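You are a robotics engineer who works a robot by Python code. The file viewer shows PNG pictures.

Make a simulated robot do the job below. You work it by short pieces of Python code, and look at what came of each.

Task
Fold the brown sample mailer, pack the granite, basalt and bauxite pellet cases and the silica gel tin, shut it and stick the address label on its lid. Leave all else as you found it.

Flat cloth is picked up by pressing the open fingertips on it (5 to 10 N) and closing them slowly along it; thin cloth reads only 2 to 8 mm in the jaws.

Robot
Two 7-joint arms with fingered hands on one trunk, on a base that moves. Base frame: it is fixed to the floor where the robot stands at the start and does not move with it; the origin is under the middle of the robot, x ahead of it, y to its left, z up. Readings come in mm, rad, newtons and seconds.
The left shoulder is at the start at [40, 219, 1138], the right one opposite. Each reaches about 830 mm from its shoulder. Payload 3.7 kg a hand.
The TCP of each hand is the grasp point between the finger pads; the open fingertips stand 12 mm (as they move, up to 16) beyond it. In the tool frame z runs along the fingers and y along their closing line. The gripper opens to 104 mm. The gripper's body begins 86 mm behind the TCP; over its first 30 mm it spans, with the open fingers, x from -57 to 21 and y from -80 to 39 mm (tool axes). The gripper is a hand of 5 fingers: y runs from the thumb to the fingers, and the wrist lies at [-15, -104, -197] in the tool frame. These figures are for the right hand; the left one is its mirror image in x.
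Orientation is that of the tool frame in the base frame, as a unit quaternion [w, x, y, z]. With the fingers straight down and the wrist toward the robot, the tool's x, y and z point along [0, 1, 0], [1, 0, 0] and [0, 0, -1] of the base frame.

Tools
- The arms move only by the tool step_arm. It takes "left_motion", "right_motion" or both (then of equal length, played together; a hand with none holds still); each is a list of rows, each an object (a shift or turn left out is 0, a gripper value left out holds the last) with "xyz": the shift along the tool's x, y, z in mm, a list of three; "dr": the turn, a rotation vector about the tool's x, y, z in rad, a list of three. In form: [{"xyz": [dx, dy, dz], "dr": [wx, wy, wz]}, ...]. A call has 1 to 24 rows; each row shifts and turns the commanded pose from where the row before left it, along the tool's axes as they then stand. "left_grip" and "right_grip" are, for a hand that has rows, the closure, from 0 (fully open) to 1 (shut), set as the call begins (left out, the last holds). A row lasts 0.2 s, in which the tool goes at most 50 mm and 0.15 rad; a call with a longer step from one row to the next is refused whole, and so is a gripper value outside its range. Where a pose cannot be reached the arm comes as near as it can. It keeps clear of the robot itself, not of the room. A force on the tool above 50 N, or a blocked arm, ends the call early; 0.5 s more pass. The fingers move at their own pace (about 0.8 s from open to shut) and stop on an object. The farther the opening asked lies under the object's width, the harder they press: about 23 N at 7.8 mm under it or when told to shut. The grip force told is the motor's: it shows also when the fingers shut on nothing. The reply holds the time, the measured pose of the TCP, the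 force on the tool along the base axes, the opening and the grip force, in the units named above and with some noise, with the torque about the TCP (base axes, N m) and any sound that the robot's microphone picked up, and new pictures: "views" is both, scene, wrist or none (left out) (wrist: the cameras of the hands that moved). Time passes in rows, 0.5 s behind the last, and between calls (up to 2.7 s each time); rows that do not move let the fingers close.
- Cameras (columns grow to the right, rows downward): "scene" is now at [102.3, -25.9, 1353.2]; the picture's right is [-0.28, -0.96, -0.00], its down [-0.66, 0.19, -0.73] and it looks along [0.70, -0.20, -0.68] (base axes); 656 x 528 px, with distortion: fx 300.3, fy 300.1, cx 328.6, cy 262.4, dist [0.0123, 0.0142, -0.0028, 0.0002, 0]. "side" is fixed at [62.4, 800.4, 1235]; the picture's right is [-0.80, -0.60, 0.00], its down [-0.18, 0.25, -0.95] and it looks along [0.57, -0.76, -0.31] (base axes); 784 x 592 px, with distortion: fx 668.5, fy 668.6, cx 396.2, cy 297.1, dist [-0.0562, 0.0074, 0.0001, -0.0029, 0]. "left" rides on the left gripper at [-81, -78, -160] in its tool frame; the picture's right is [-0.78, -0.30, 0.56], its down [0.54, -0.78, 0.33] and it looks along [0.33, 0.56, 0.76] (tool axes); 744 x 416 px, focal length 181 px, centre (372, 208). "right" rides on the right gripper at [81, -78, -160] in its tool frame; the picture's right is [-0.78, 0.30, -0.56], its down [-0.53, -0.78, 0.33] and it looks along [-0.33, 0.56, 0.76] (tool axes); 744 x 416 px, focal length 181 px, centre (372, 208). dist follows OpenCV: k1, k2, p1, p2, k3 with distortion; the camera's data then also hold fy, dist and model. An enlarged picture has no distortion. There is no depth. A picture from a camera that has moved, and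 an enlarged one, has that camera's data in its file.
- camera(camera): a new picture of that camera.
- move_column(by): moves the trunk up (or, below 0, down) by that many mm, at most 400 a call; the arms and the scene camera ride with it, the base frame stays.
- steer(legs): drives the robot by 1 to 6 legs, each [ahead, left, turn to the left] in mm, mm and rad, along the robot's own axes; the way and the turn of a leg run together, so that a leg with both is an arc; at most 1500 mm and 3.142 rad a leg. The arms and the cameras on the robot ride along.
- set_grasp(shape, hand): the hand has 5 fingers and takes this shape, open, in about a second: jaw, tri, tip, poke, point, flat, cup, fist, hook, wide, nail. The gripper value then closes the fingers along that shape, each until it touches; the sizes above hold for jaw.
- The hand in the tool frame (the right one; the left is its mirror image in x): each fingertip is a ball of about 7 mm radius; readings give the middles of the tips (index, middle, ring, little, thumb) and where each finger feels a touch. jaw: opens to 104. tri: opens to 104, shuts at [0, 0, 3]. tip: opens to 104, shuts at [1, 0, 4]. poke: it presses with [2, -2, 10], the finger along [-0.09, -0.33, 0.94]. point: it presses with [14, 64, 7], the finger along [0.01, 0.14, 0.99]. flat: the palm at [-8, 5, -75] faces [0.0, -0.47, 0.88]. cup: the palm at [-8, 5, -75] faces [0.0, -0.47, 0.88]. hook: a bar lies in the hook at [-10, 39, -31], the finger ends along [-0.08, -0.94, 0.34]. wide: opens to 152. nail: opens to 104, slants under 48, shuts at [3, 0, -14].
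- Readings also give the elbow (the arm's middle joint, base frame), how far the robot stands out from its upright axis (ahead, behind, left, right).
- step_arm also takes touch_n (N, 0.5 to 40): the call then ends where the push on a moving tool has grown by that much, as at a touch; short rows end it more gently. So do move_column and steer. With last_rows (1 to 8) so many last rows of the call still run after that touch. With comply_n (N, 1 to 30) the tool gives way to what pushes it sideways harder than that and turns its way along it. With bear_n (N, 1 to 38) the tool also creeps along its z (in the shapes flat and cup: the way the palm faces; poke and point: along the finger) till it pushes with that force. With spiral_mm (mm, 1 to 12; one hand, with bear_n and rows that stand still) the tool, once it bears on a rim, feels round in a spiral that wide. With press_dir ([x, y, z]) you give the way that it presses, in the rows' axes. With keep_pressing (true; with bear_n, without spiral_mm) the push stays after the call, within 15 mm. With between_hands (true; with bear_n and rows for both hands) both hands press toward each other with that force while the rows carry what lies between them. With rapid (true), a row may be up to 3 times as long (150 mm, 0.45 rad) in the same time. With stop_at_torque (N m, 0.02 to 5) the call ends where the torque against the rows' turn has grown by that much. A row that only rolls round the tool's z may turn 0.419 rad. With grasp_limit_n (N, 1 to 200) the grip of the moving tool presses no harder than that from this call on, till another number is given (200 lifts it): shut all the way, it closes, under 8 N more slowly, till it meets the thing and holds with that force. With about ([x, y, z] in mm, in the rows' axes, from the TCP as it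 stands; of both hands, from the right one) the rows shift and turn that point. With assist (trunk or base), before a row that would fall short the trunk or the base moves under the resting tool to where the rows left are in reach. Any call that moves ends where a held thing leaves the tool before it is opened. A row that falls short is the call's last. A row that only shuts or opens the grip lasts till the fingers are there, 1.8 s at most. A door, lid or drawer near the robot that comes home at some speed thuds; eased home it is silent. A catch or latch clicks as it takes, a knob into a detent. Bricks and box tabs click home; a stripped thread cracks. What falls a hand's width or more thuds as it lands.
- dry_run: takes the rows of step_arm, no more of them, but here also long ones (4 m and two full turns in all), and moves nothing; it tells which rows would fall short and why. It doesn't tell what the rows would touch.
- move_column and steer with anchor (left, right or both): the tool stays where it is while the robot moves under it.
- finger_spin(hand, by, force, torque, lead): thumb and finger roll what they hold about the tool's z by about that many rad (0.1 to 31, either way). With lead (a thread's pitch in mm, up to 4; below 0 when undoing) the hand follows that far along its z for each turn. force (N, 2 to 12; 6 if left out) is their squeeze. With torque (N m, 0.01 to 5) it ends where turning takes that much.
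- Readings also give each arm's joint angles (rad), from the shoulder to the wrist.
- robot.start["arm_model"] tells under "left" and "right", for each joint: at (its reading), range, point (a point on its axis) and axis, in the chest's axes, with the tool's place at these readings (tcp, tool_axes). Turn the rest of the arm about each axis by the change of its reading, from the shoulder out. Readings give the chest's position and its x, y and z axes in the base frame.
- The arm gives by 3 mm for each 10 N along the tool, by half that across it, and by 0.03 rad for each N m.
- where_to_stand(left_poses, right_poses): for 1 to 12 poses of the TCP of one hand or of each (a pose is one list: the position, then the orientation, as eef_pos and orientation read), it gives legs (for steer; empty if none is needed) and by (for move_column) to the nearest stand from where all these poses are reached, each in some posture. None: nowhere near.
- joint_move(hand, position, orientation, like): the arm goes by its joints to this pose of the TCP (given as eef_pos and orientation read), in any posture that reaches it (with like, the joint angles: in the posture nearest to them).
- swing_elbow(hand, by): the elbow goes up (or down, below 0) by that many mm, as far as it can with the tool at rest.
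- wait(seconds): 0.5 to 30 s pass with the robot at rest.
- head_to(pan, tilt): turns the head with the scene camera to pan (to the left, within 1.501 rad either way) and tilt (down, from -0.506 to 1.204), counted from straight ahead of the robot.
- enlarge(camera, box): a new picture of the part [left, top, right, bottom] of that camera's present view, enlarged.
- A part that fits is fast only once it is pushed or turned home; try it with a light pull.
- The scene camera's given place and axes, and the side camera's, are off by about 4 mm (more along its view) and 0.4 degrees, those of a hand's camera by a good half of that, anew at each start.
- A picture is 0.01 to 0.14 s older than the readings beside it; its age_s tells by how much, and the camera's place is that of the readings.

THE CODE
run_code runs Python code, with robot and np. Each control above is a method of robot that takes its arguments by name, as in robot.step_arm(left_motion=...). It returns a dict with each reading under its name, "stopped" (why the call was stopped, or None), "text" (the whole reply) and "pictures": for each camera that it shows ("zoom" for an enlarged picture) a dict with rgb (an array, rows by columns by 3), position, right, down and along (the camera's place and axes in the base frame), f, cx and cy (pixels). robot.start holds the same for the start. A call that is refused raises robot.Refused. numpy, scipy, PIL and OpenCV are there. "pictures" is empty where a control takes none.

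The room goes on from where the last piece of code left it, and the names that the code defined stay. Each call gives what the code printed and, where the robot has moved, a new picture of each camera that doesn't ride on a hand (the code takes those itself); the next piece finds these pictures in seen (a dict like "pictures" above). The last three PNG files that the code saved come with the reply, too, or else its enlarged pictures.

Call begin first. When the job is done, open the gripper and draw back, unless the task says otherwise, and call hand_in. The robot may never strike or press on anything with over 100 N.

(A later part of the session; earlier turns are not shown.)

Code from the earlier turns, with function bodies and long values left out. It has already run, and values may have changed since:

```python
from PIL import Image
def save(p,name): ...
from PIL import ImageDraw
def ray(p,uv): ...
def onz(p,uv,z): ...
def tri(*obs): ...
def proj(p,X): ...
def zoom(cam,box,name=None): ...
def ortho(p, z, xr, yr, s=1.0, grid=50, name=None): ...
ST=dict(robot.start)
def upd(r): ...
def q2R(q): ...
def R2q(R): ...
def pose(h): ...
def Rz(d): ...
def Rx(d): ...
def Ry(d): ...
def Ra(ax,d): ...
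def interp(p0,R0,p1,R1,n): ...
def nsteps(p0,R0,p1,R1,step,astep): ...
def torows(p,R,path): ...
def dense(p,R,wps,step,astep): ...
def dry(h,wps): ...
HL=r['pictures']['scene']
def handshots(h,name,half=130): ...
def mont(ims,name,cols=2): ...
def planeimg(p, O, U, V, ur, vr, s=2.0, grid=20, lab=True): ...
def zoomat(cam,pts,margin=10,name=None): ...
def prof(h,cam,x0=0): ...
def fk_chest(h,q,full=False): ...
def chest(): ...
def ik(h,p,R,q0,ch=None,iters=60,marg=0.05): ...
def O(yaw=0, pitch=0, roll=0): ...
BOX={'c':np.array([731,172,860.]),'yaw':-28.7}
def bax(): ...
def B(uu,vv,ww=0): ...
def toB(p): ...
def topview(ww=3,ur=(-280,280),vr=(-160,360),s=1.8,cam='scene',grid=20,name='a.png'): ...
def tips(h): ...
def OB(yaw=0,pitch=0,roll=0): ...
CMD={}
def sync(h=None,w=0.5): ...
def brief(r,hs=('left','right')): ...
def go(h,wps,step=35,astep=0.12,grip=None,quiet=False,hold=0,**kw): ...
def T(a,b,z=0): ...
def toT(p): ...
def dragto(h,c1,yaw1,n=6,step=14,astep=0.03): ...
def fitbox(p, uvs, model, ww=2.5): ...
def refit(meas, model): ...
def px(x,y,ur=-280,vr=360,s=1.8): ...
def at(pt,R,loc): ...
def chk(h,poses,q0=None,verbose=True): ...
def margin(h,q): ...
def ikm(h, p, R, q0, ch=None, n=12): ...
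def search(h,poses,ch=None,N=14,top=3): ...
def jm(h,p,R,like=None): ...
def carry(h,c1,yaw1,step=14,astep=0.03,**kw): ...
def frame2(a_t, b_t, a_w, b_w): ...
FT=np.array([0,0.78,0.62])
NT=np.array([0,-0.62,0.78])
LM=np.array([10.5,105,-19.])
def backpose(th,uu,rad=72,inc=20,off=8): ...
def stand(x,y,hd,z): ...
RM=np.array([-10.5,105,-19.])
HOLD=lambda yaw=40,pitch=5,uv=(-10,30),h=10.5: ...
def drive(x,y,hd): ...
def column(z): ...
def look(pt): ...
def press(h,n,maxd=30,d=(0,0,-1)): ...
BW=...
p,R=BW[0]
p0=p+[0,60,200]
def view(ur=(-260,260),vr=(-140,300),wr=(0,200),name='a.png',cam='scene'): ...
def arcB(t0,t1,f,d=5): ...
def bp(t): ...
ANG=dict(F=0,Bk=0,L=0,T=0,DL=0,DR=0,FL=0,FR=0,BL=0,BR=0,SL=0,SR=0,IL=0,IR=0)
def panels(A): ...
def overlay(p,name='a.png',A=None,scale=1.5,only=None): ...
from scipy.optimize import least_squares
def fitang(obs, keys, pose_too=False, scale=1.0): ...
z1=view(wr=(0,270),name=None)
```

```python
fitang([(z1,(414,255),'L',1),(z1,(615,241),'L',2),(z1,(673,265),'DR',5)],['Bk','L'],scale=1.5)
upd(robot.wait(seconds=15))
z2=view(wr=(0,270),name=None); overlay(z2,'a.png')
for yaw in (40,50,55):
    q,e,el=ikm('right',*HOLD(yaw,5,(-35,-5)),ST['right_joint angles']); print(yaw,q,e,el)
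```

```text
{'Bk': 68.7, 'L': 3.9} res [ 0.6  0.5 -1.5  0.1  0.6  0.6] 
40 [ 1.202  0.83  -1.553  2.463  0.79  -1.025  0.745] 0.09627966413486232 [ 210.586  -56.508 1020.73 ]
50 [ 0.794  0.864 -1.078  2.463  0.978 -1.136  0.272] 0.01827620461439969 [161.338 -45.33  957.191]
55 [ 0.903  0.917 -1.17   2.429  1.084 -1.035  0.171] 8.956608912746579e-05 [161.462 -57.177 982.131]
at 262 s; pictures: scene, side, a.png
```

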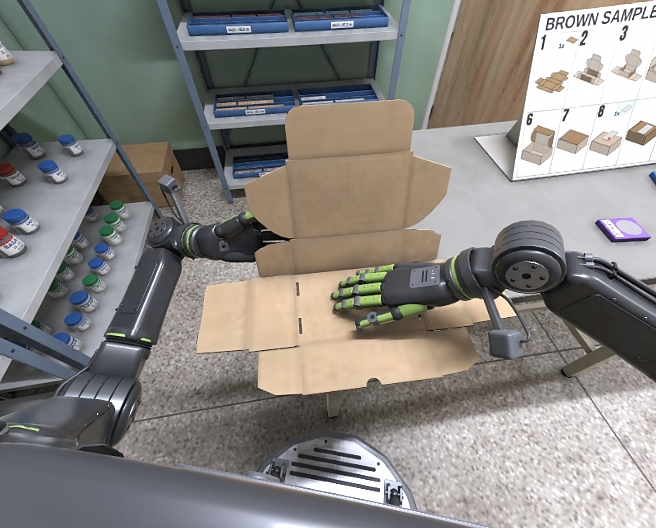

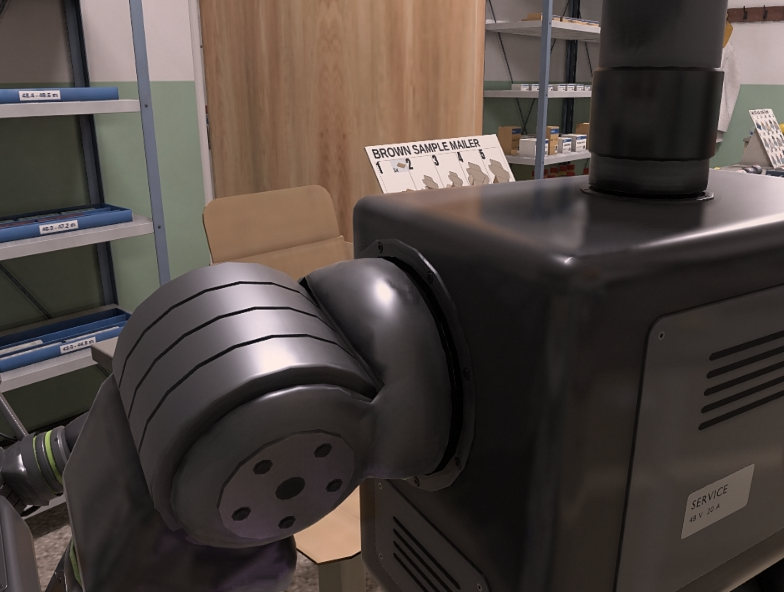

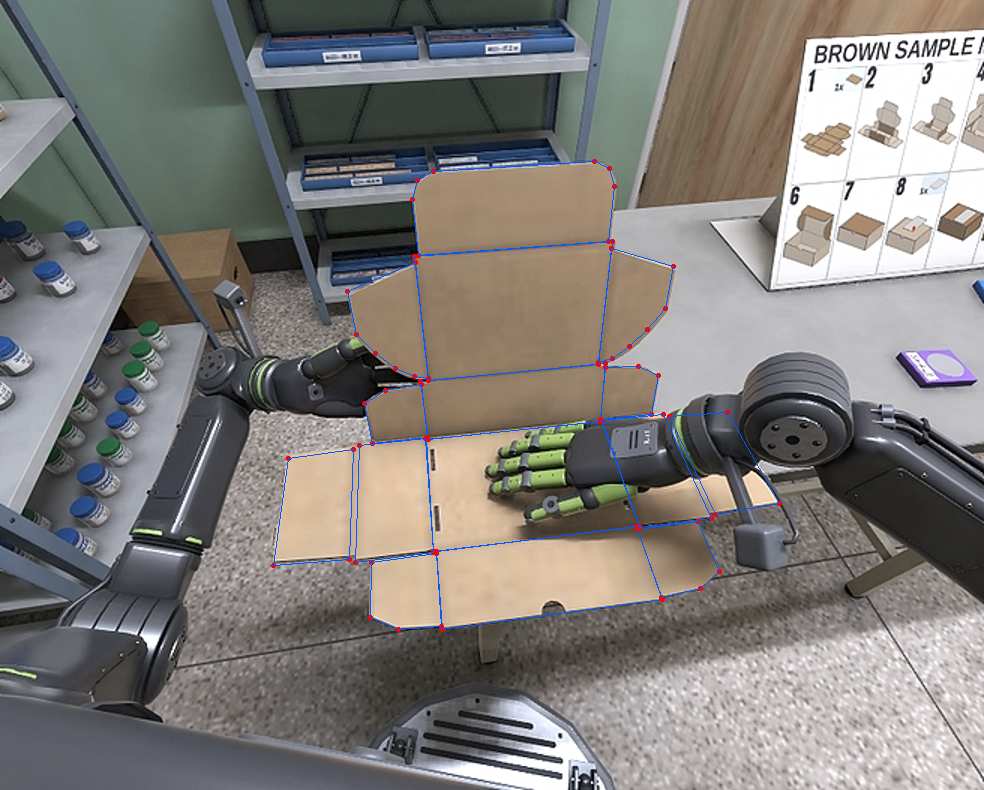

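```python
def lift(h,dz=15):
    p,R=CMD[h]; go(h,(p+[0,0,dz],R),quiet=True); sync(h)
lift('right')
r=go('right',HOLD(55,7,(-20,-3),18))
press('right',12)
print([np.round(toB(t),1) for t in tips('right')])
def bp(t): return backpose(t,-62,72,np.interp(t,[28,45,70,95,120,135],[20,17,14,11,9,8]))
r=go('left',arcB(60,112,bp),step=12,hold=3)
r=go('left',arcB(112,130,bp,3),step=12,hold=3)
print([np.round(toB(t),1) for t in tips('left')])
ANG['Bk']=130; ANG['L']=0; z1=view(wr=(0,270)); overlay(z1,'a.png')
r=go('left',arcB(130,72,bp),step=12,hold=3)
ANG['Bk']=88; z1=view(wr=(0,270),name=None); overlay(z1,'b.png')
```

```text
R p=[403.2 262.3 845.9] F=[-0.3 -0.5 -0.4] gap=96.1 gf=0.2 |  
     err [-2.7  2.  -0.4] 0.9
R p=[404.4 262.4 834.6] F=[0.4 0.7 1.1] gap=96.1 gf=0.0 |  right_touch: [-, [-11.4, 106.0, -16.6], -, -, -] / stopped in row 7 (right hand): the force on the tool changed by as much as was asked; the commanded pose now lies on the row's line, as far along as the tool got
     err [-1.5  2.1 18.3] 0.8
R p=[405.8 262.9 831.9] F=[-0.3  0.2  7.6] gap=96.1 gf=0.1 |  right_touch: [[11.1, 95.1, -17.7], [-11.2, 107.2, -16.5], -, -, -]
     err [1.4 0.5 5.1] 1.6
R p=[405.  263.5 832.3] F=[ 0.1 -0.7  9.1] gap=96.1 gf=0.0 |  right_touch: [-, [-10.3, 105.9, -16.3], -, -, -]
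     err [0.6 1.1 7.1] 1.9
R p=[405.  263.9 832.1] F=[ 1.8 -0.2  9.5] gap=96.1 gf=0.1 |  right_touch: [-, [-10.4, 106.2, -16.3], -, -, -]
     err [0.6 1.5 8. ] 2.0
R p=[404.8 264.6 831.1] F=[ 0.5 -0.9 11. ] gap=96.1 gf=0.1 |  left_mean force: [0.09, 0.14, 0.06] / right_mean force: [0.33, -0.37, 9.62] / right_touch: [-, [-10.6, 105.8, -16.4], -, -, -]
[array([-29.3, -29.5,   8.6]), array([-25.5,  -4.4,   5.3]), array([-3.2,  8.1,  9.3]), array([28.7, 12.8, 16.1]), array([-10.7, -77.3,  25.6])]
L p=[479.7 453.3 917.5] F=[ 1.7 -0.9  0.6] gap=0.0 gf=0.1 |  left_mean force: [1.97, 0.12, 0.31] / left_touch: [[-12.0, 93.8, -19.8], [10.9, 103.7, -15.1], -, [54.6, 73.0, -31.5], -] / right_mean force: [0.44, -0.86, 10.17] / right_touch: [-, [-10.2, 105.8, -15.4], -, -, -]
     err [-0.9 -1.8  1.2] 0.5
L p=[463.2 454.6 886.7] F=[2.  1.1 1.1] gap=0.0 gf=0.1 |  left_mean force: [2.05, 0.24, 1.42] / left_touch: [[-11.0, 93.5, -18.3], -, [33.5, 95.4, -18.4], [54.6, 72.6, -32.0], -] / right_mean force: [1.23, 0.3, 10.54] / right_touch: [-, [-11.2, 105.5, -15.2], -, -, -]
     err [-3.3 -0.7  0.8] 0.4
[array([-71.9,   8.8,  78.5]), array([-59.9,  23.7,  62.9]), array([-69.6,  38.4,  46.3]), array([-95. ,  53.3,  29.8]), array([-117.7,  -10.1,  102.9])]
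L p=[538.1 451.3 956.9] F=[-0.3 -0.2 -0.3] gap=0.0 gf=0.2 |  left_mean force: [0.16, 0.01, -0.19] / right_mean force: [0.99, 0.5, 10.86] / right_touch: [-, [-11.0, 105.1, -15.2], -, -, -]
     err [-3.4 -1.2  0. ] 0.6
at 282 s; pictures: scene, side, a.png, b.png
```

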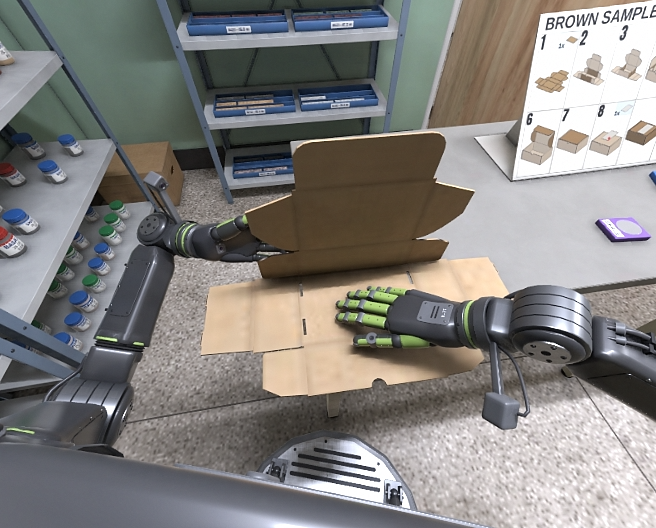

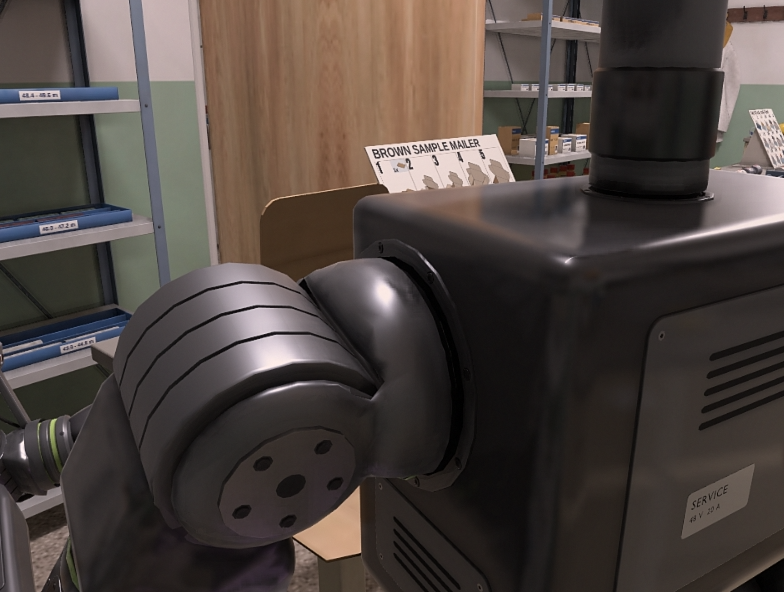

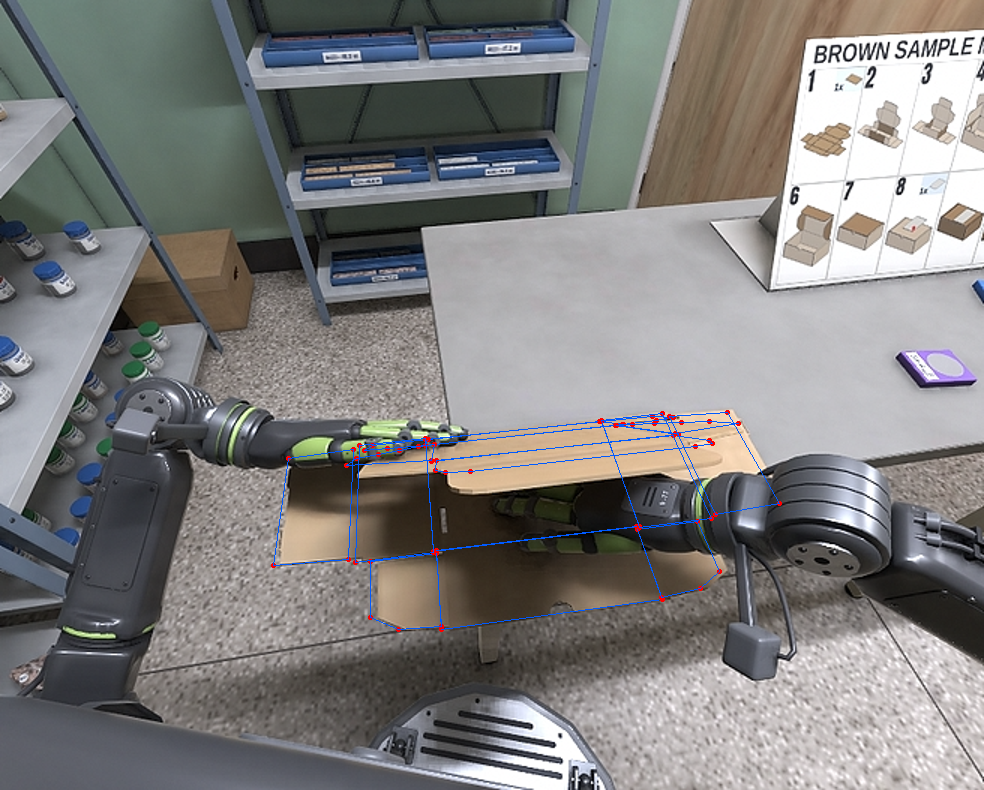

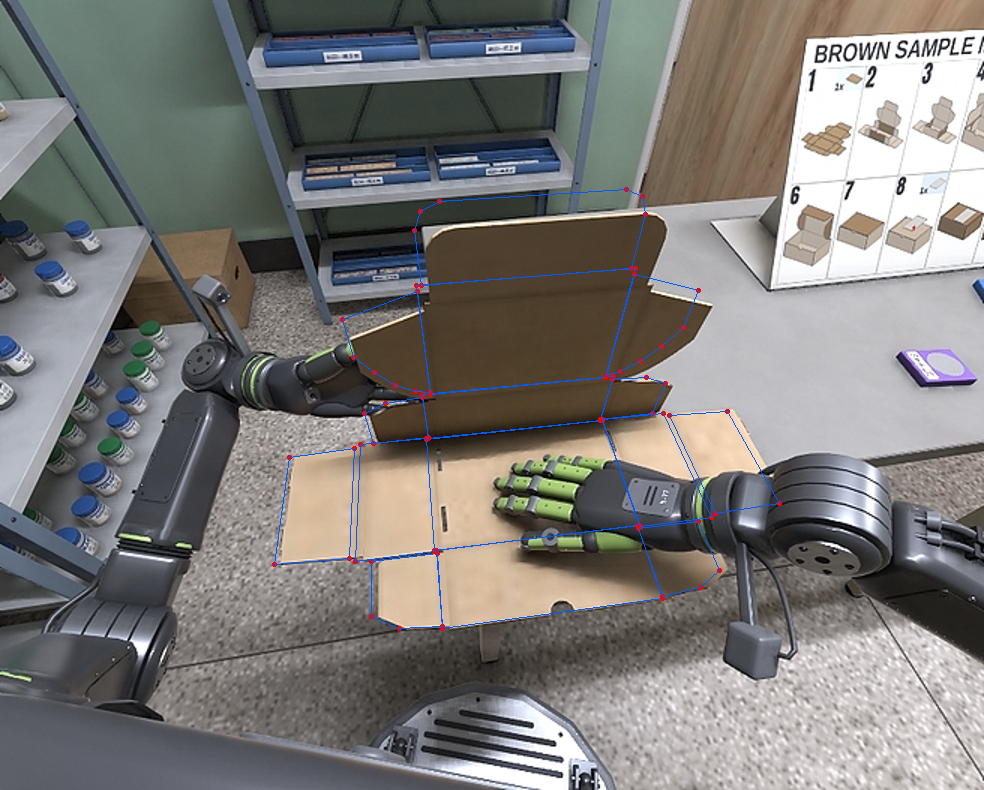

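```python
fitang([(z1,(423,304),'L',1),(z1,(654,285),'L',2),(z1,(712,305),'DR',5),(z1,(351,338),'DL',5),(z1,(448,628),'F',1),(z1,(670,595),'F',2),(z1,(279,566),'IL',1),(z1,(732,409),'IR',2),(z1,(672,385),'BR',2),(z1,(368,415),'BL',2)],['Bk','L'],True,scale=1.5)
overlay(z1,'a.png')
```

```text
{'Bk': 91.8, 'L': 4.9} res [ 1.2  0.9 -1.6  0.6  0.6 -0.7 -1.7 -0.9  1.3 -0.3 -0.5  1.1  1.1 -0.9 -0.3  0.6 -0.9  0.   0.8  0.8] {'c': array([481.997, 303.421, 860.   ]), 'yaw': np.float64(-6.505389855240521)}
at 282 s; pictures: a.png
```

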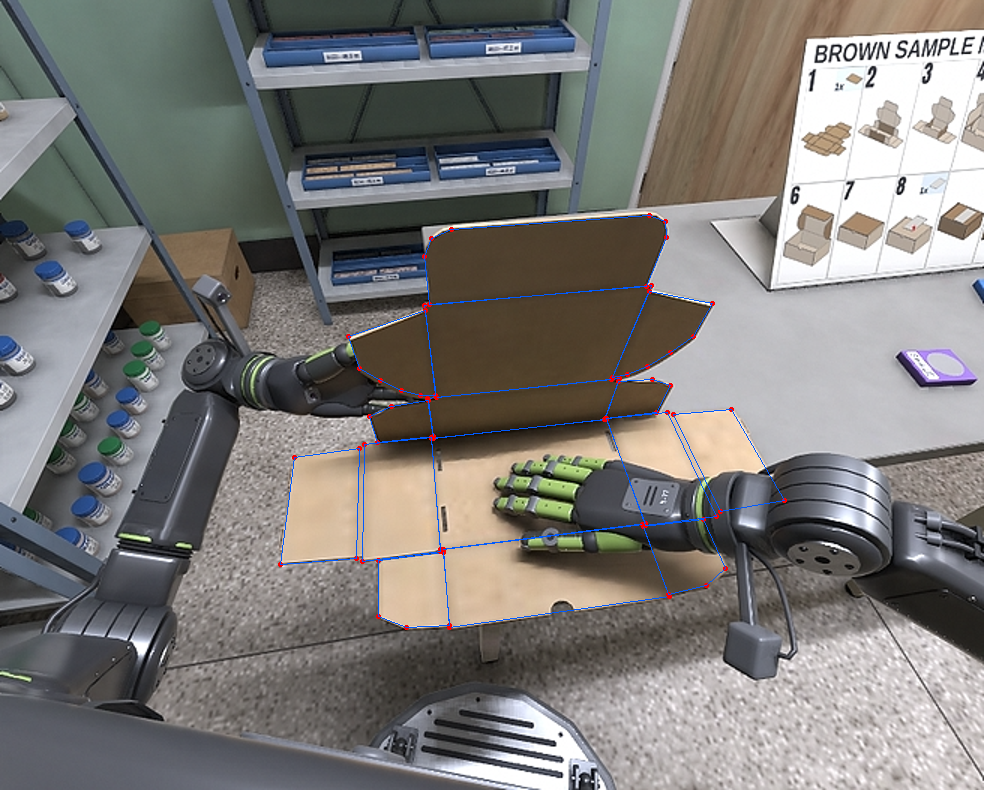

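```python
def flatR(psi,delta,side=1,palm=None):
    # fingers head along side*u, turned psi toward +v, dipping delta; palm toward the robot
    u,v,w=bax(); ps,de=np.radians([psi,delta])
    f=np.cos(de)*(np.cos(ps)*side*u+np.sin(ps)*v)-np.sin(de)*w
    n=np.sin(ps)*side*u-np.cos(ps)*v
    return frame2(FT,NT,f,n if palm is None else palm)
def earpose(k,th,psi,rad=45,h=42,delta=20,off=9,wall=None):
    A=dict(ANG); A[k]=th
    if wall is not None: A['Bk' if k[0]=='B' else 'F']=wall
    o,e,n,t=panels(A)['_'+k]; left=k[1]=='L'
    return at(o+rad*e+h*t-off*n,flatR(psi,delta,1 if left else -1),LM if left else RM)
p,R=CMD['left']; u,v,w=bax()
r=go('left',[(p-90*u,R)],step=20)
lift('right',20)
p,R=CMD['right']; r=go('right',(p+[0,0,50]+20*u,R))
upd(robot.set_grasp(shape='jaw',hand='right')); sync('right')
def HJ(uu,vv,h,roll=8,yaw=90,pitch=0):
    return (B(uu,vv,h),Ra(bax()[0],-roll)@OB(yaw,pitch))
print(HJ(0,0,0)[1][:,2]@v)
r=go('right',[HJ(35,-30,90)],grip=0.8); print(ST['right_joint angles'],ST['right_elbow'])
r=go('right',[HJ(35,-20,28),HJ(35,10,24)],step=10)
press('right',11)
print([np.round(toB(t),1) for t in tips('right')])
r=go('left',earpose('BL',-25,-10,wall=86),step=15)
print([np.round(toB(t),1) for t in tips('left')])
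z1=view(wr=(0,270),name=None); overlay(z1,'a.png')
```

```text
L p=[550.3 539.9 956. ] F=[ 0.  -0.5 -0.8] gap=0.0 gf=0.0 |  right_touch: [-, [-11.2, 104.6, -14.9], -, -, -]
     err [-1.4 -2.1 -0.9] 0.5
R p=[402.6 241.9 895.7] F=[ 0.1 -0.4  0. ] gap=96.1 gf=0.2 |  
     err [ 2.7 -0.  -1.2] 0.4
-0.1391731009600654
R p=[448.3 274.  948.4] F=[-0.8  0.  -0.5] gap=21.1 gf=0.0 |  
     err [ 0.1  2.  -1.6] 0.4
[1.168, 0.52, -0.922, 1.918, 1.822, -1.6, -0.457] [287.1, -7.1, 1005.8]
R p=[487.3 268.9 882.8] F=[-0.7  0.4  0. ] gap=21.6 gf=0.1 |  
     err [-0.7  1.4 -1.2] 0.4
R p=[486.7 268.1 876.2] F=[-2.   0.5  2.1] gap=21.7 gf=0.1 |  right_touch: [-, [-15.5, 15.3, 10.7], -, -, -] / stopped in row 5 (right hand): the force on the tool changed by as much as was asked; the commanded pose now lies on the row's line, as far along as the tool got
     err [-1.3  0.6 22.2] 0.2
R p=[487.3 269.8 875.8] F=[-0.3  0.   9.1] gap=21.8 gf=0.0 |  right_touch: [-, [-14.7, 13.8, 10.3], -, -, -]
     err [0.6 1.7 4.7] 0.3
R p=[487.6 270.  876.5] F=[-1.7  0.9 13.1] gap=21.1 gf=0.0 |  right_touch: [-, [-14.8, 13.1, 10.5], -, -, -]
     err [0.9 1.9 6.3] 0.6
R p=[487.9 269.5 876.2] F=[-0.6 -0.9 12.1] gap=21.7 gf=0.1 |  left_mean force: [0.25, 0.15, -0.08] / right_mean force: [-0.98, 0.03, 11.85] / right_touch: [-, [-14.9, 13.3, 10.9], -, -, -]
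[array([15.5,  2.9, 13.1]), array([16.3, 19.4, 11.7]), array([15.1, 36.5, 12.4]), array([12.7, 53.7, 21.7]), array([50.6,  9.1, 13.4])]
L p=[532.2 509.9 934.2] F=[-0.2 -0.2  0. ] gap=0.0 gf=0.1 |  right_touch: [-, [-15.0, 14.1, 11.7], -, -, -]
     err [-2.2 -1.9 -1.7] 0.5
[array([-137.4,   90.4,   64.1]), array([-133.8,   93.9,   39.9]), array([-150.6,   95.7,   22.4]), array([-182.5,   93.9,   11.3]), array([-170.6,   92. ,  106.8])]
at 299 s; pictures: scene, side, a.png
```

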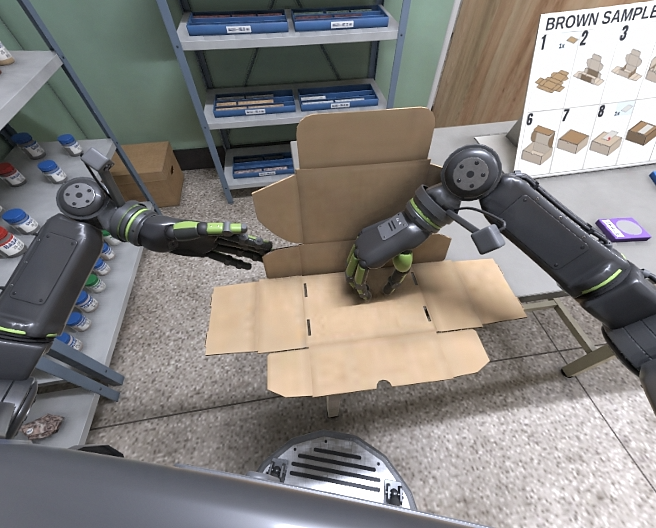

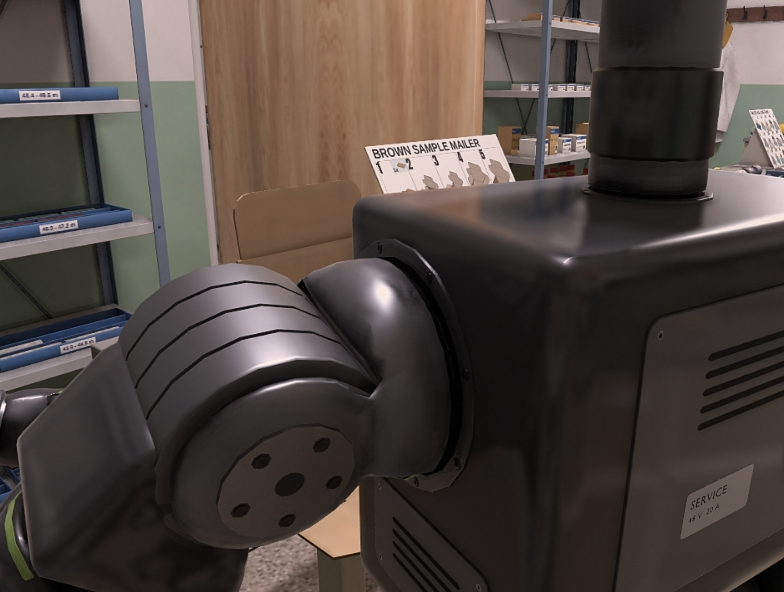

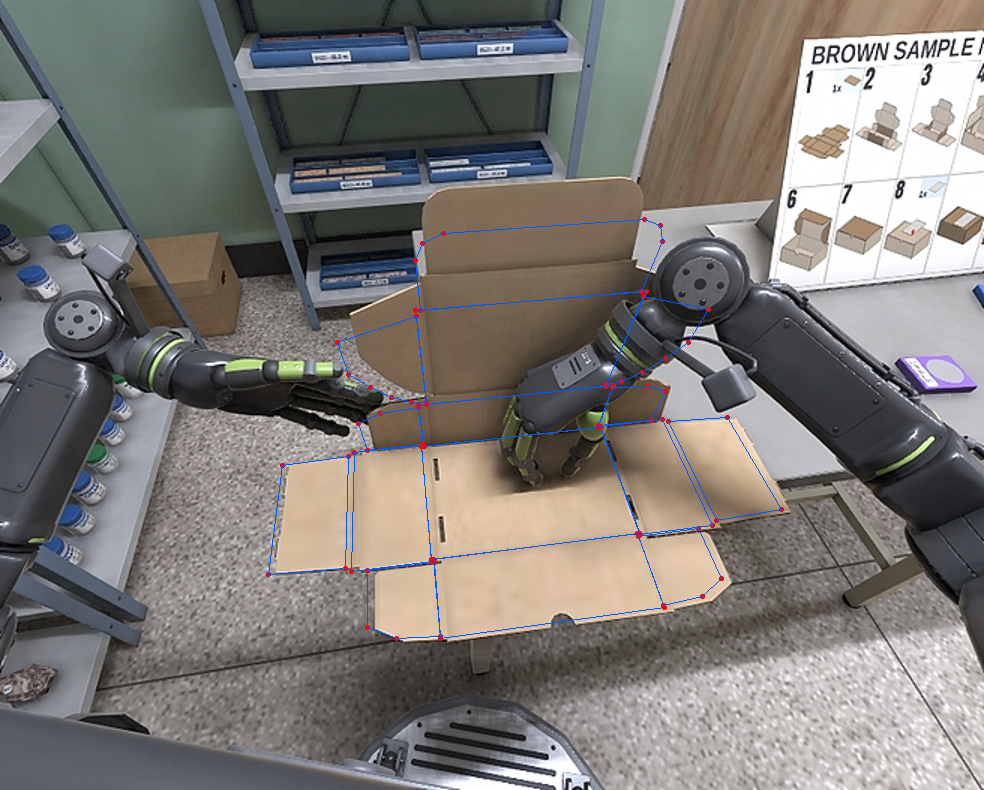

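```python
fitang([(z1,(421,275),'L',1),(z1,(636,260),'L',2),(z1,(351,310),'DL',5),(z1,(449,639),'F',1),(z1,(674,607),'F',2),(z1,(276,575),'IL',1),(z1,(790,512),'IR',1),(z1,(736,418),'IR',2),(z1,(376,629),'FL',2),(z1,(732,581),'FR',2)],['Bk','L'],True,scale=1.5)
def ep(t): return earpose('BL',t,np.interp(t,[0,40,90,135],[-10,0,10,10]),wall=np.interp(t,[0,60],[ANG['Bk'],88]))
r=go('left',arcB(-25,40,ep,8),step=12,hold=3)
r=go('left',arcB(40,90,ep,8),step=12,hold=3)
ANG['BL']=90; z1=view(wr=(0,200),name=None); overlay(z1,'a.png')
```

```text
{'Bk': 72.0, 'L': 13.7} res [ 1.   0.4 -0.4 -0.6 -0.5  0.3  0.5  0.5 -0.4  1.3  0.6 -0.1  0.1 -0.2 -0.4  0.3  0.4 -0.8 -0.9 -0.4] {'c': array([478.944, 295.651, 860.   ]), 'yaw': np.float64(-6.714415683535168)}
L p=[470.9 501.1 939.1] F=[ 1.5  0.4 -0.1] gap=95.9 gf=0.0 |  left_mean force: [1.14, 0.23, 0.16] / left_touch: [-, [9.1, 105.4, -14.0], -, -, -] / right_mean force: [-1.77, -2.68, 13.64] / right_touch: [-, [-14.8, 15.3, 11.4], -, -, -]
     err [-1.8  0.  -1.3] 0.4
L p=[428.7 459.3 938.5] F=[-1.4  0.1  0.2] gap=0.0 gf=0.0 |  left_mean force: [0.28, 0.57, 0.04] / left_touch: [-, [7.0, 112.7, -16.6], -, -, -] / right_mean force: [-1.13, -3.63, 13.28] / right_touch: [-, [-15.6, 14.8, 11.8], -, -, -]
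     err [-2.2 -0.3 -1. ] 0.8
at 305 s; pictures: scene, side, a.png
```

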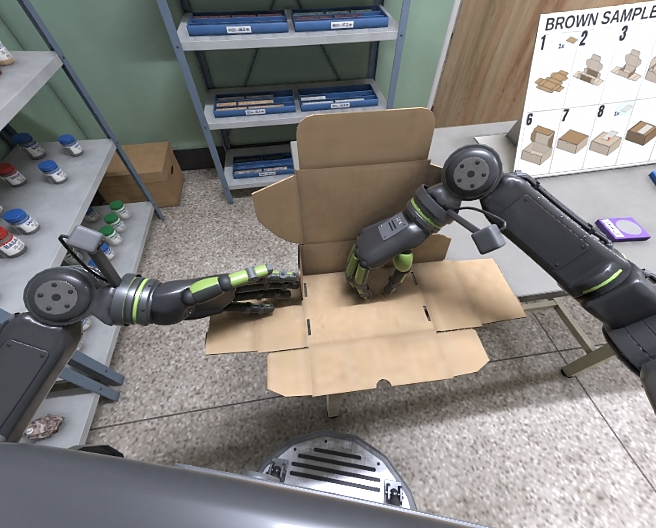

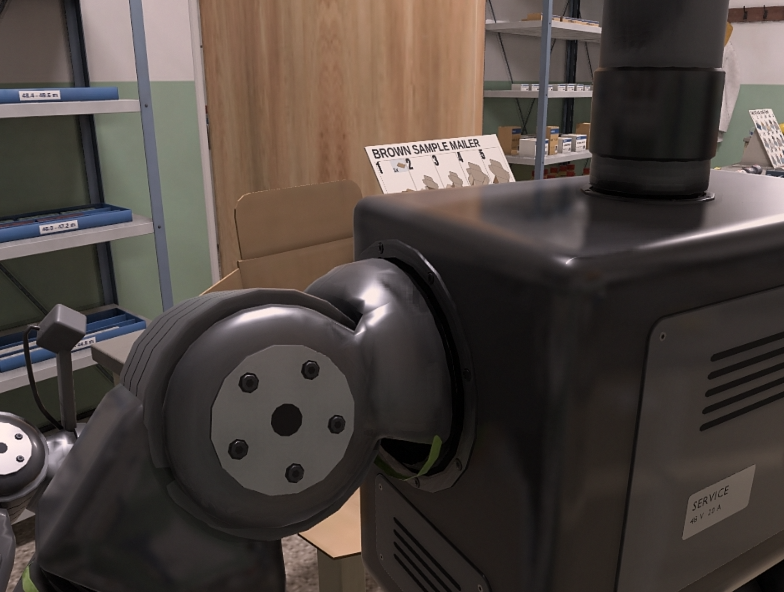

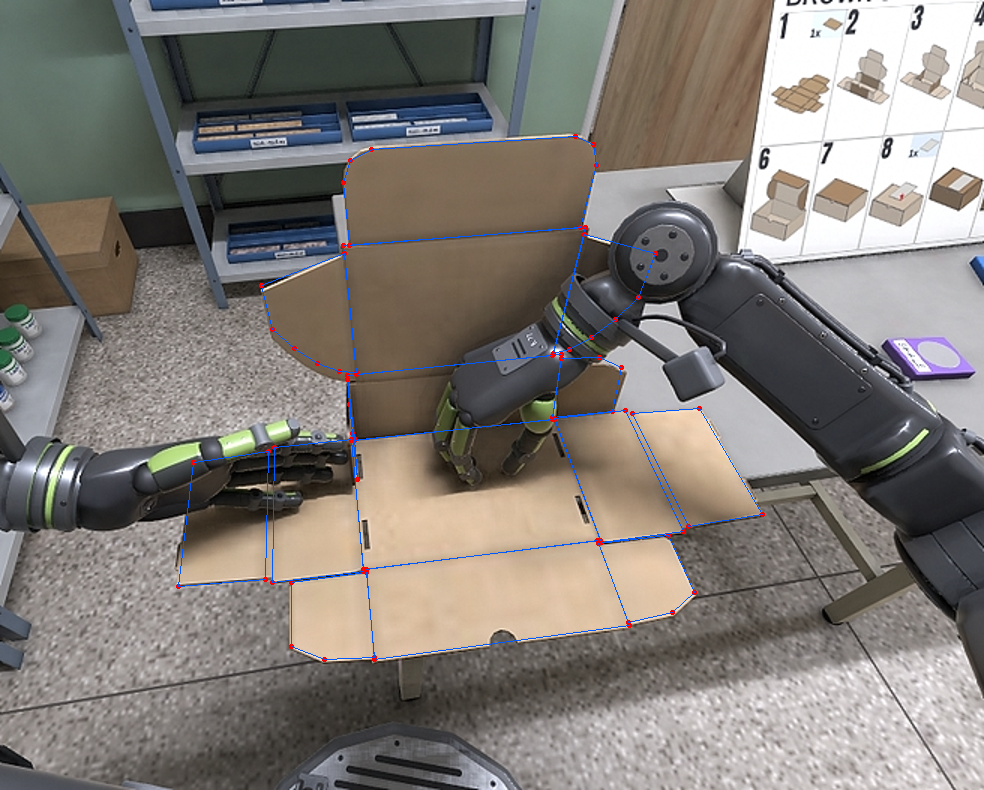

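```python
def ep(t): return earpose('BL',t,10,wall=np.interp(t,[90,110],[88,82]))
r=go('left',arcB(90,133,ep,6),step=12,hold=3)
ANG.update(BL=133,Bk=79,L=5); z1=view((-180,120),(-100,120),(0,100),name=None); overlay(z1,'a.png')
r=go('left',arcB(133,80,ep,8),step=12)
p,R=CMD['left']; u,v,w=bax()
r=go('left',(p-50*u,R),step=15)
ANG.update(BL=92); z1=view((-180,120),(-100,120),(0,100),name=None); overlay(z1,'b.png')
```

```text
L p=[435.4 423.6 942.1] F=[-1.1  1.4  0.7] gap=0.0 gf=0.0 |  left_mean force: [-0.27, 1.06, 0.08] / left_touch: [-, [5.3, 114.1, -18.6], -, -, -] / right_mean force: [-1.13, -3.16, 12.93] / right_touch: [-, [-14.7, 14.8, 11.9], -, -, -]
     err [-2.3 -1.8 -0.9] 0.8
L p=[433.1 466.1 938.8] F=[0.6 0.7 1.1] gap=0.0 gf=0.0 |  right_touch: [-, [-14.9, 14.4, 10.9], -, -, -]
     err [-0.9 -0.8 -0.6] 0.8
L p=[438.2 515.5 939.1] F=[0.5 0.3 0.1] gap=0.0 gf=0.0 |  right_touch: [-, [-15.1, 14.9, 11.4], -, -, -]
     err [-1.7 -1.1 -0.3] 0.7
at 310 s; pictures: scene, side, a.png, b.png
```

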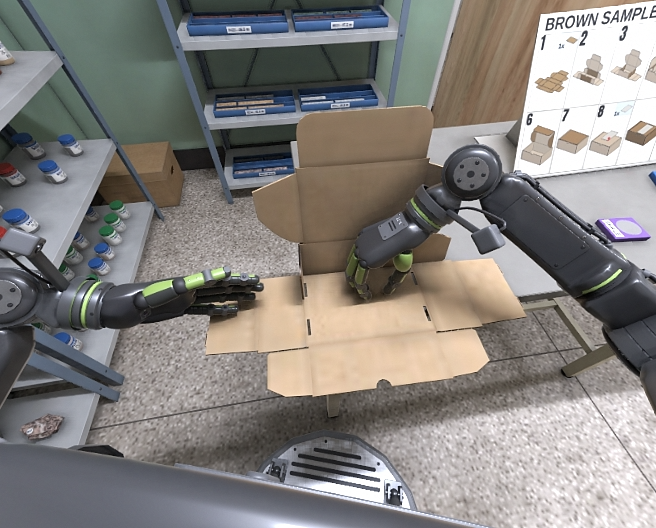

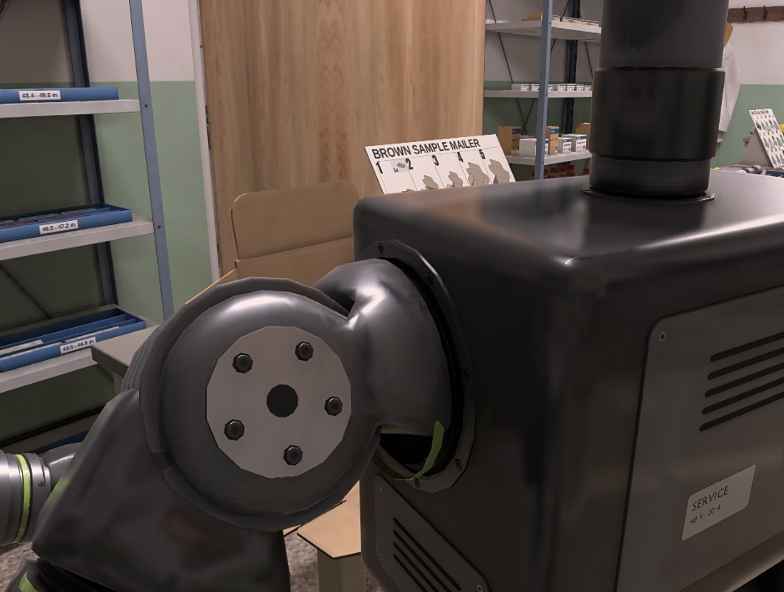

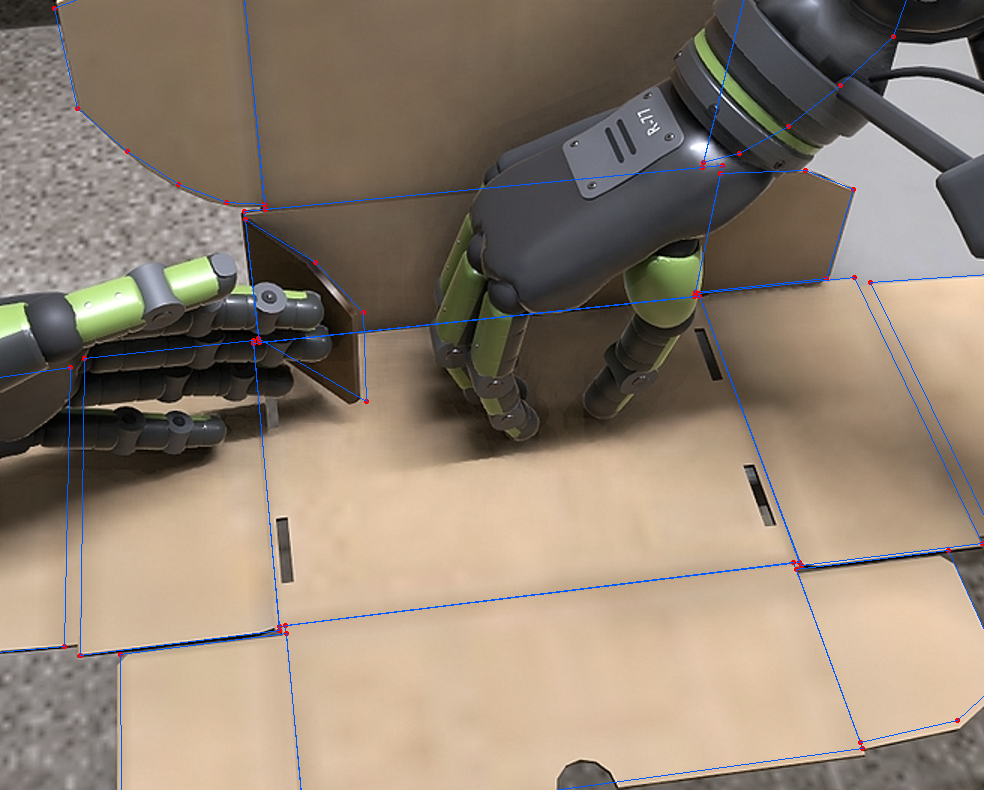

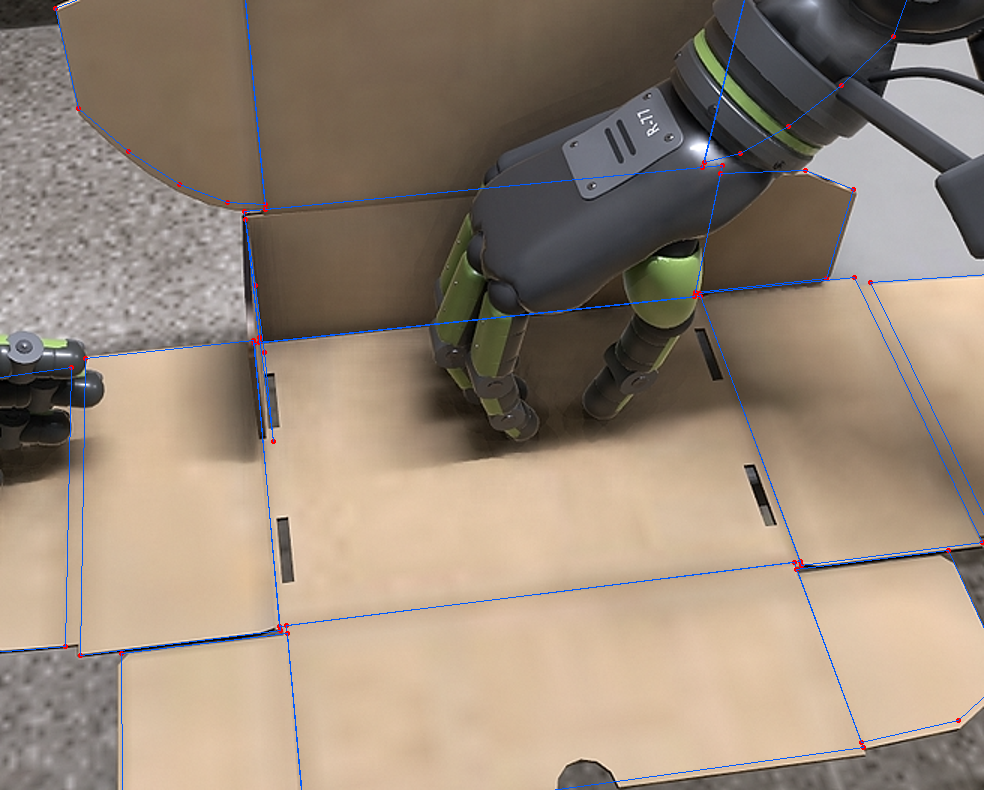

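```python
r=go('left',[ep(80)],step=20,quiet=True)
r=go('left',arcB(80,138,ep,8),step=12,quiet=True)
r=go('left',arcB(138,80,ep,8),step=12,quiet=True)
p,R=CMD['left']
r=go('left',(p-90*u+20*w,R),step=20)
print(ST['stands out'])
r=upd(robot.move_column(by=115,anchor='both')); brief(r); print(ST['stands out'],ST['chest position'])
sync('left')
look(B(-30,20,30))
PL=robot.camera(camera='left')['pictures']['left']; PR=robot.camera(camera='right')['pictures']['right']
mont([Image.fromarray(PL['rgb']),Image.fromarray(PR['rgb'])],'b.png',1)
print(onz(HL,(5,275),900),onz(HL,(0,300),900))
z1=view((-180,120),(-140,120),(0,100),name=None); overlay(z1,'a.png')
```

```text
L p=[444.2 554.7 958.1] F=[0.5 0.  0.8] gap=0.0 gf=0.0 |  right_touch: [-, [-15.7, 15.4, 12.1], -, -, -]
     err [-0.4 -1.6 -1.3] 0.7
[505.0, 380.0, 518.0, 424.0]
L p=[443.3 554.5 957.8] F=[0.6 0.3 0.2] gap=0.0 gf=0.0 | R p=[487.4 268.7 876.2] F=[-1.9 -1.6 13.7] gap=21.2 gf=0.1 |  right_touch: [-, [-15.2, 14.8, 11.6], -, -, -]
[508.0, 306.0, 486.0, 424.0] [150.0, 444.7, 1214.1]
[-244.826  639.883  900.   ] [-250.832  583.063  900.   ]
at 321 s; pictures: scene, side, b.png, a.png
```

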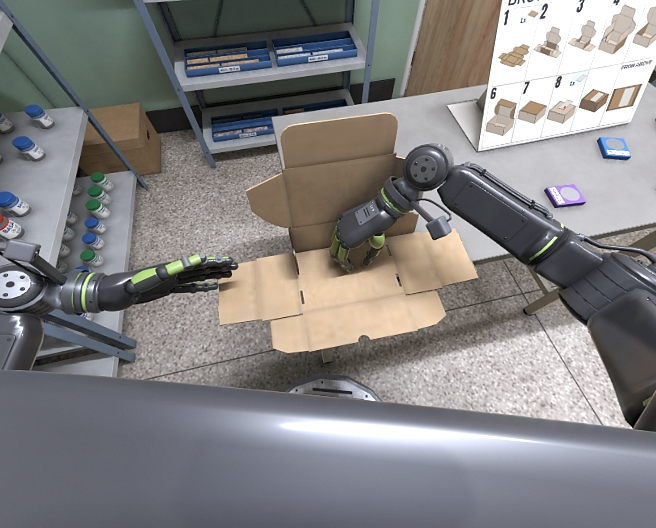

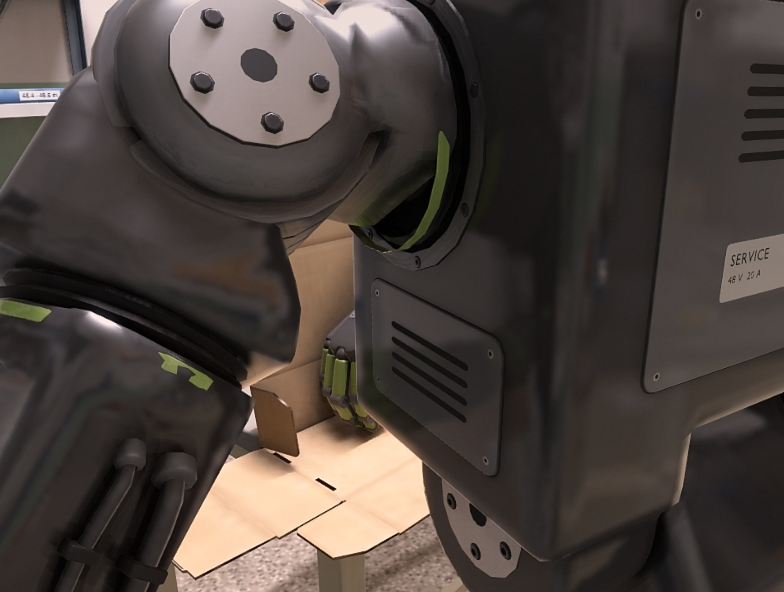

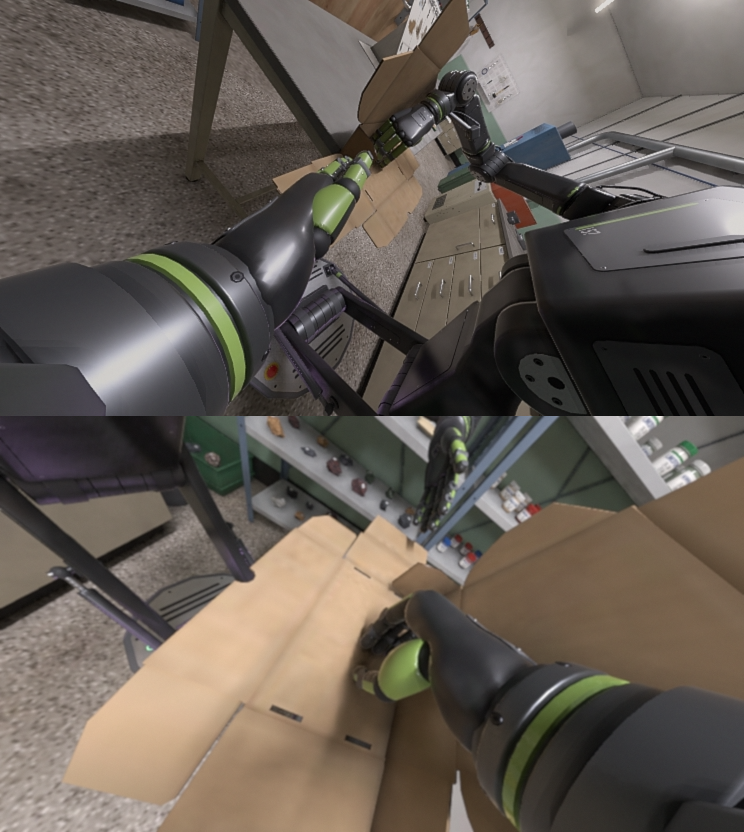

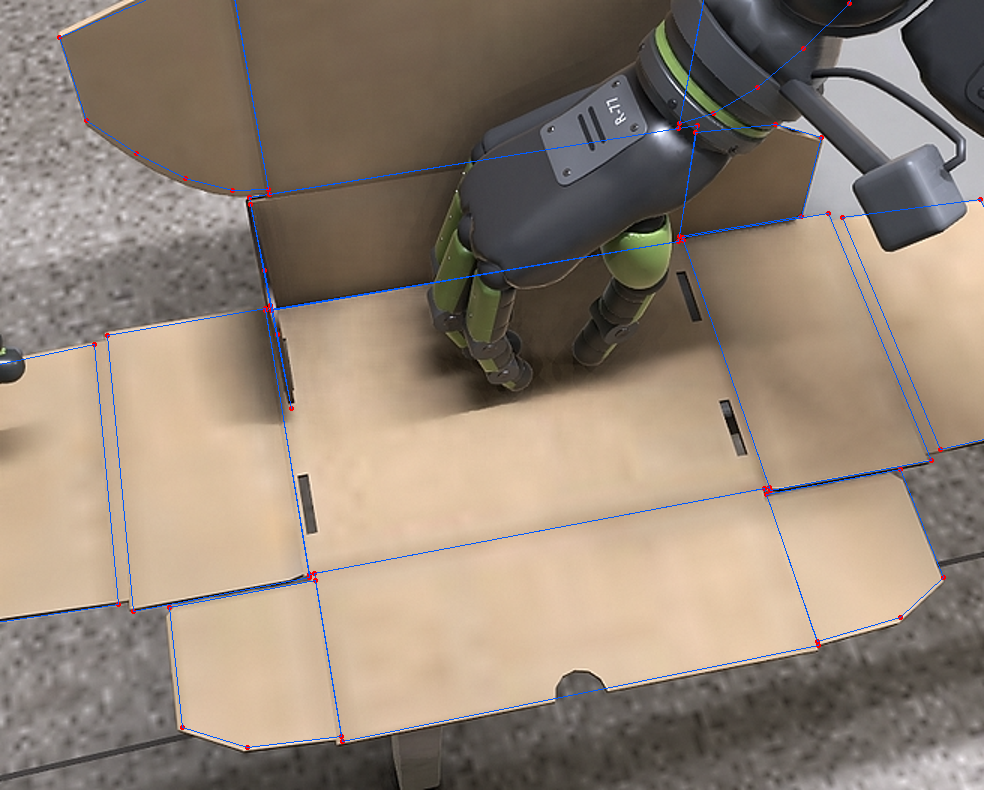

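```python
print('cab',onz(PL,(362,385),0),onz(PL,(400,290),0),onz(PR,(0,615-416),0),onz(PR,(170,525-416),0))
ANG['BL']=93
def frontpose(th,uu=-40,rad=58,inc=25,off=9):
    u,v,w=bax(); t=np.radians(th); er=-np.cos(t)*v+np.sin(t)*w; n=np.sin(t)*v+np.cos(t)*w
    i=np.radians(inc); f=np.cos(i)*u+np.sin(i)*n
    return at(B(uu,-66.5,2)+rad*er-off*n,frame2(FT,NT,f,-n),LM)
pA=frontpose(0,-215,85,15,-70); pB=frontpose(0,-215,85,25,35); pC=frontpose(0,-40,60,25,28)
pl=[pA,pB,pC]+[frontpose(t) for t in (0,30,60,90,130)]
chk('left',pl); r=dry('left',pl)
```

```text
cab [-483.198  438.767    0.   ] [-537.915 -254.205    0.   ] [-513.704  301.498    0.   ] [-451.538  939.665    0.   ]
[349. 575. 836.] e=0.000 [-0.69  0.08  0.61  1.86  1.94 -1.84 -1.83] elbow [115. 739. 959.]
[347. 558. 725.] e=0.000 [-0.44  0.12  0.47  1.19  1.87 -1.96 -2.26] elbow [184. 721. 922.]
[351. 381. 732.] e=0.000 [-0.37 -0.16  0.28  1.34  1.67 -1.68 -2.19] elbow [168. 629. 914.]
[353. 381. 751.] e=0.000 [-0.4  -0.17  0.28  1.44  1.67 -1.67 -2.12] elbow [158. 628. 918.]
[307. 386. 800.] e=0.000 [-0.6  -0.25  0.27  1.7   1.67 -1.61 -1.55] elbow [ 99. 626. 948.]
[291. 388. 866.] e=0.000 [-0.76 -0.32  0.24  1.98  1.62 -1.53 -0.92] elbow [ 58. 622. 980.]
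[310. 386. 930.] e=0.000 [-0.8  -0.33  0.21  2.23  1.51 -1.47 -0.19] elbow [ 48. 620. 990.]
[380. 378. 986.] e=0.000 [-0.58 -0.28  0.23  2.37  1.34 -1.53  0.87] elbow [101. 615. 947.]
every row is in reach
left fingertips at the last pose, as now bent (base frame): [[459.0, 347.0, 932.0], [448.0, 340.0, 910.0], [431.0, 350.0, 897.0], [405.0, 372.0, 894.0], [463.0, 385.0, 970.0]]
at 321 s; pictures: scene, side
```

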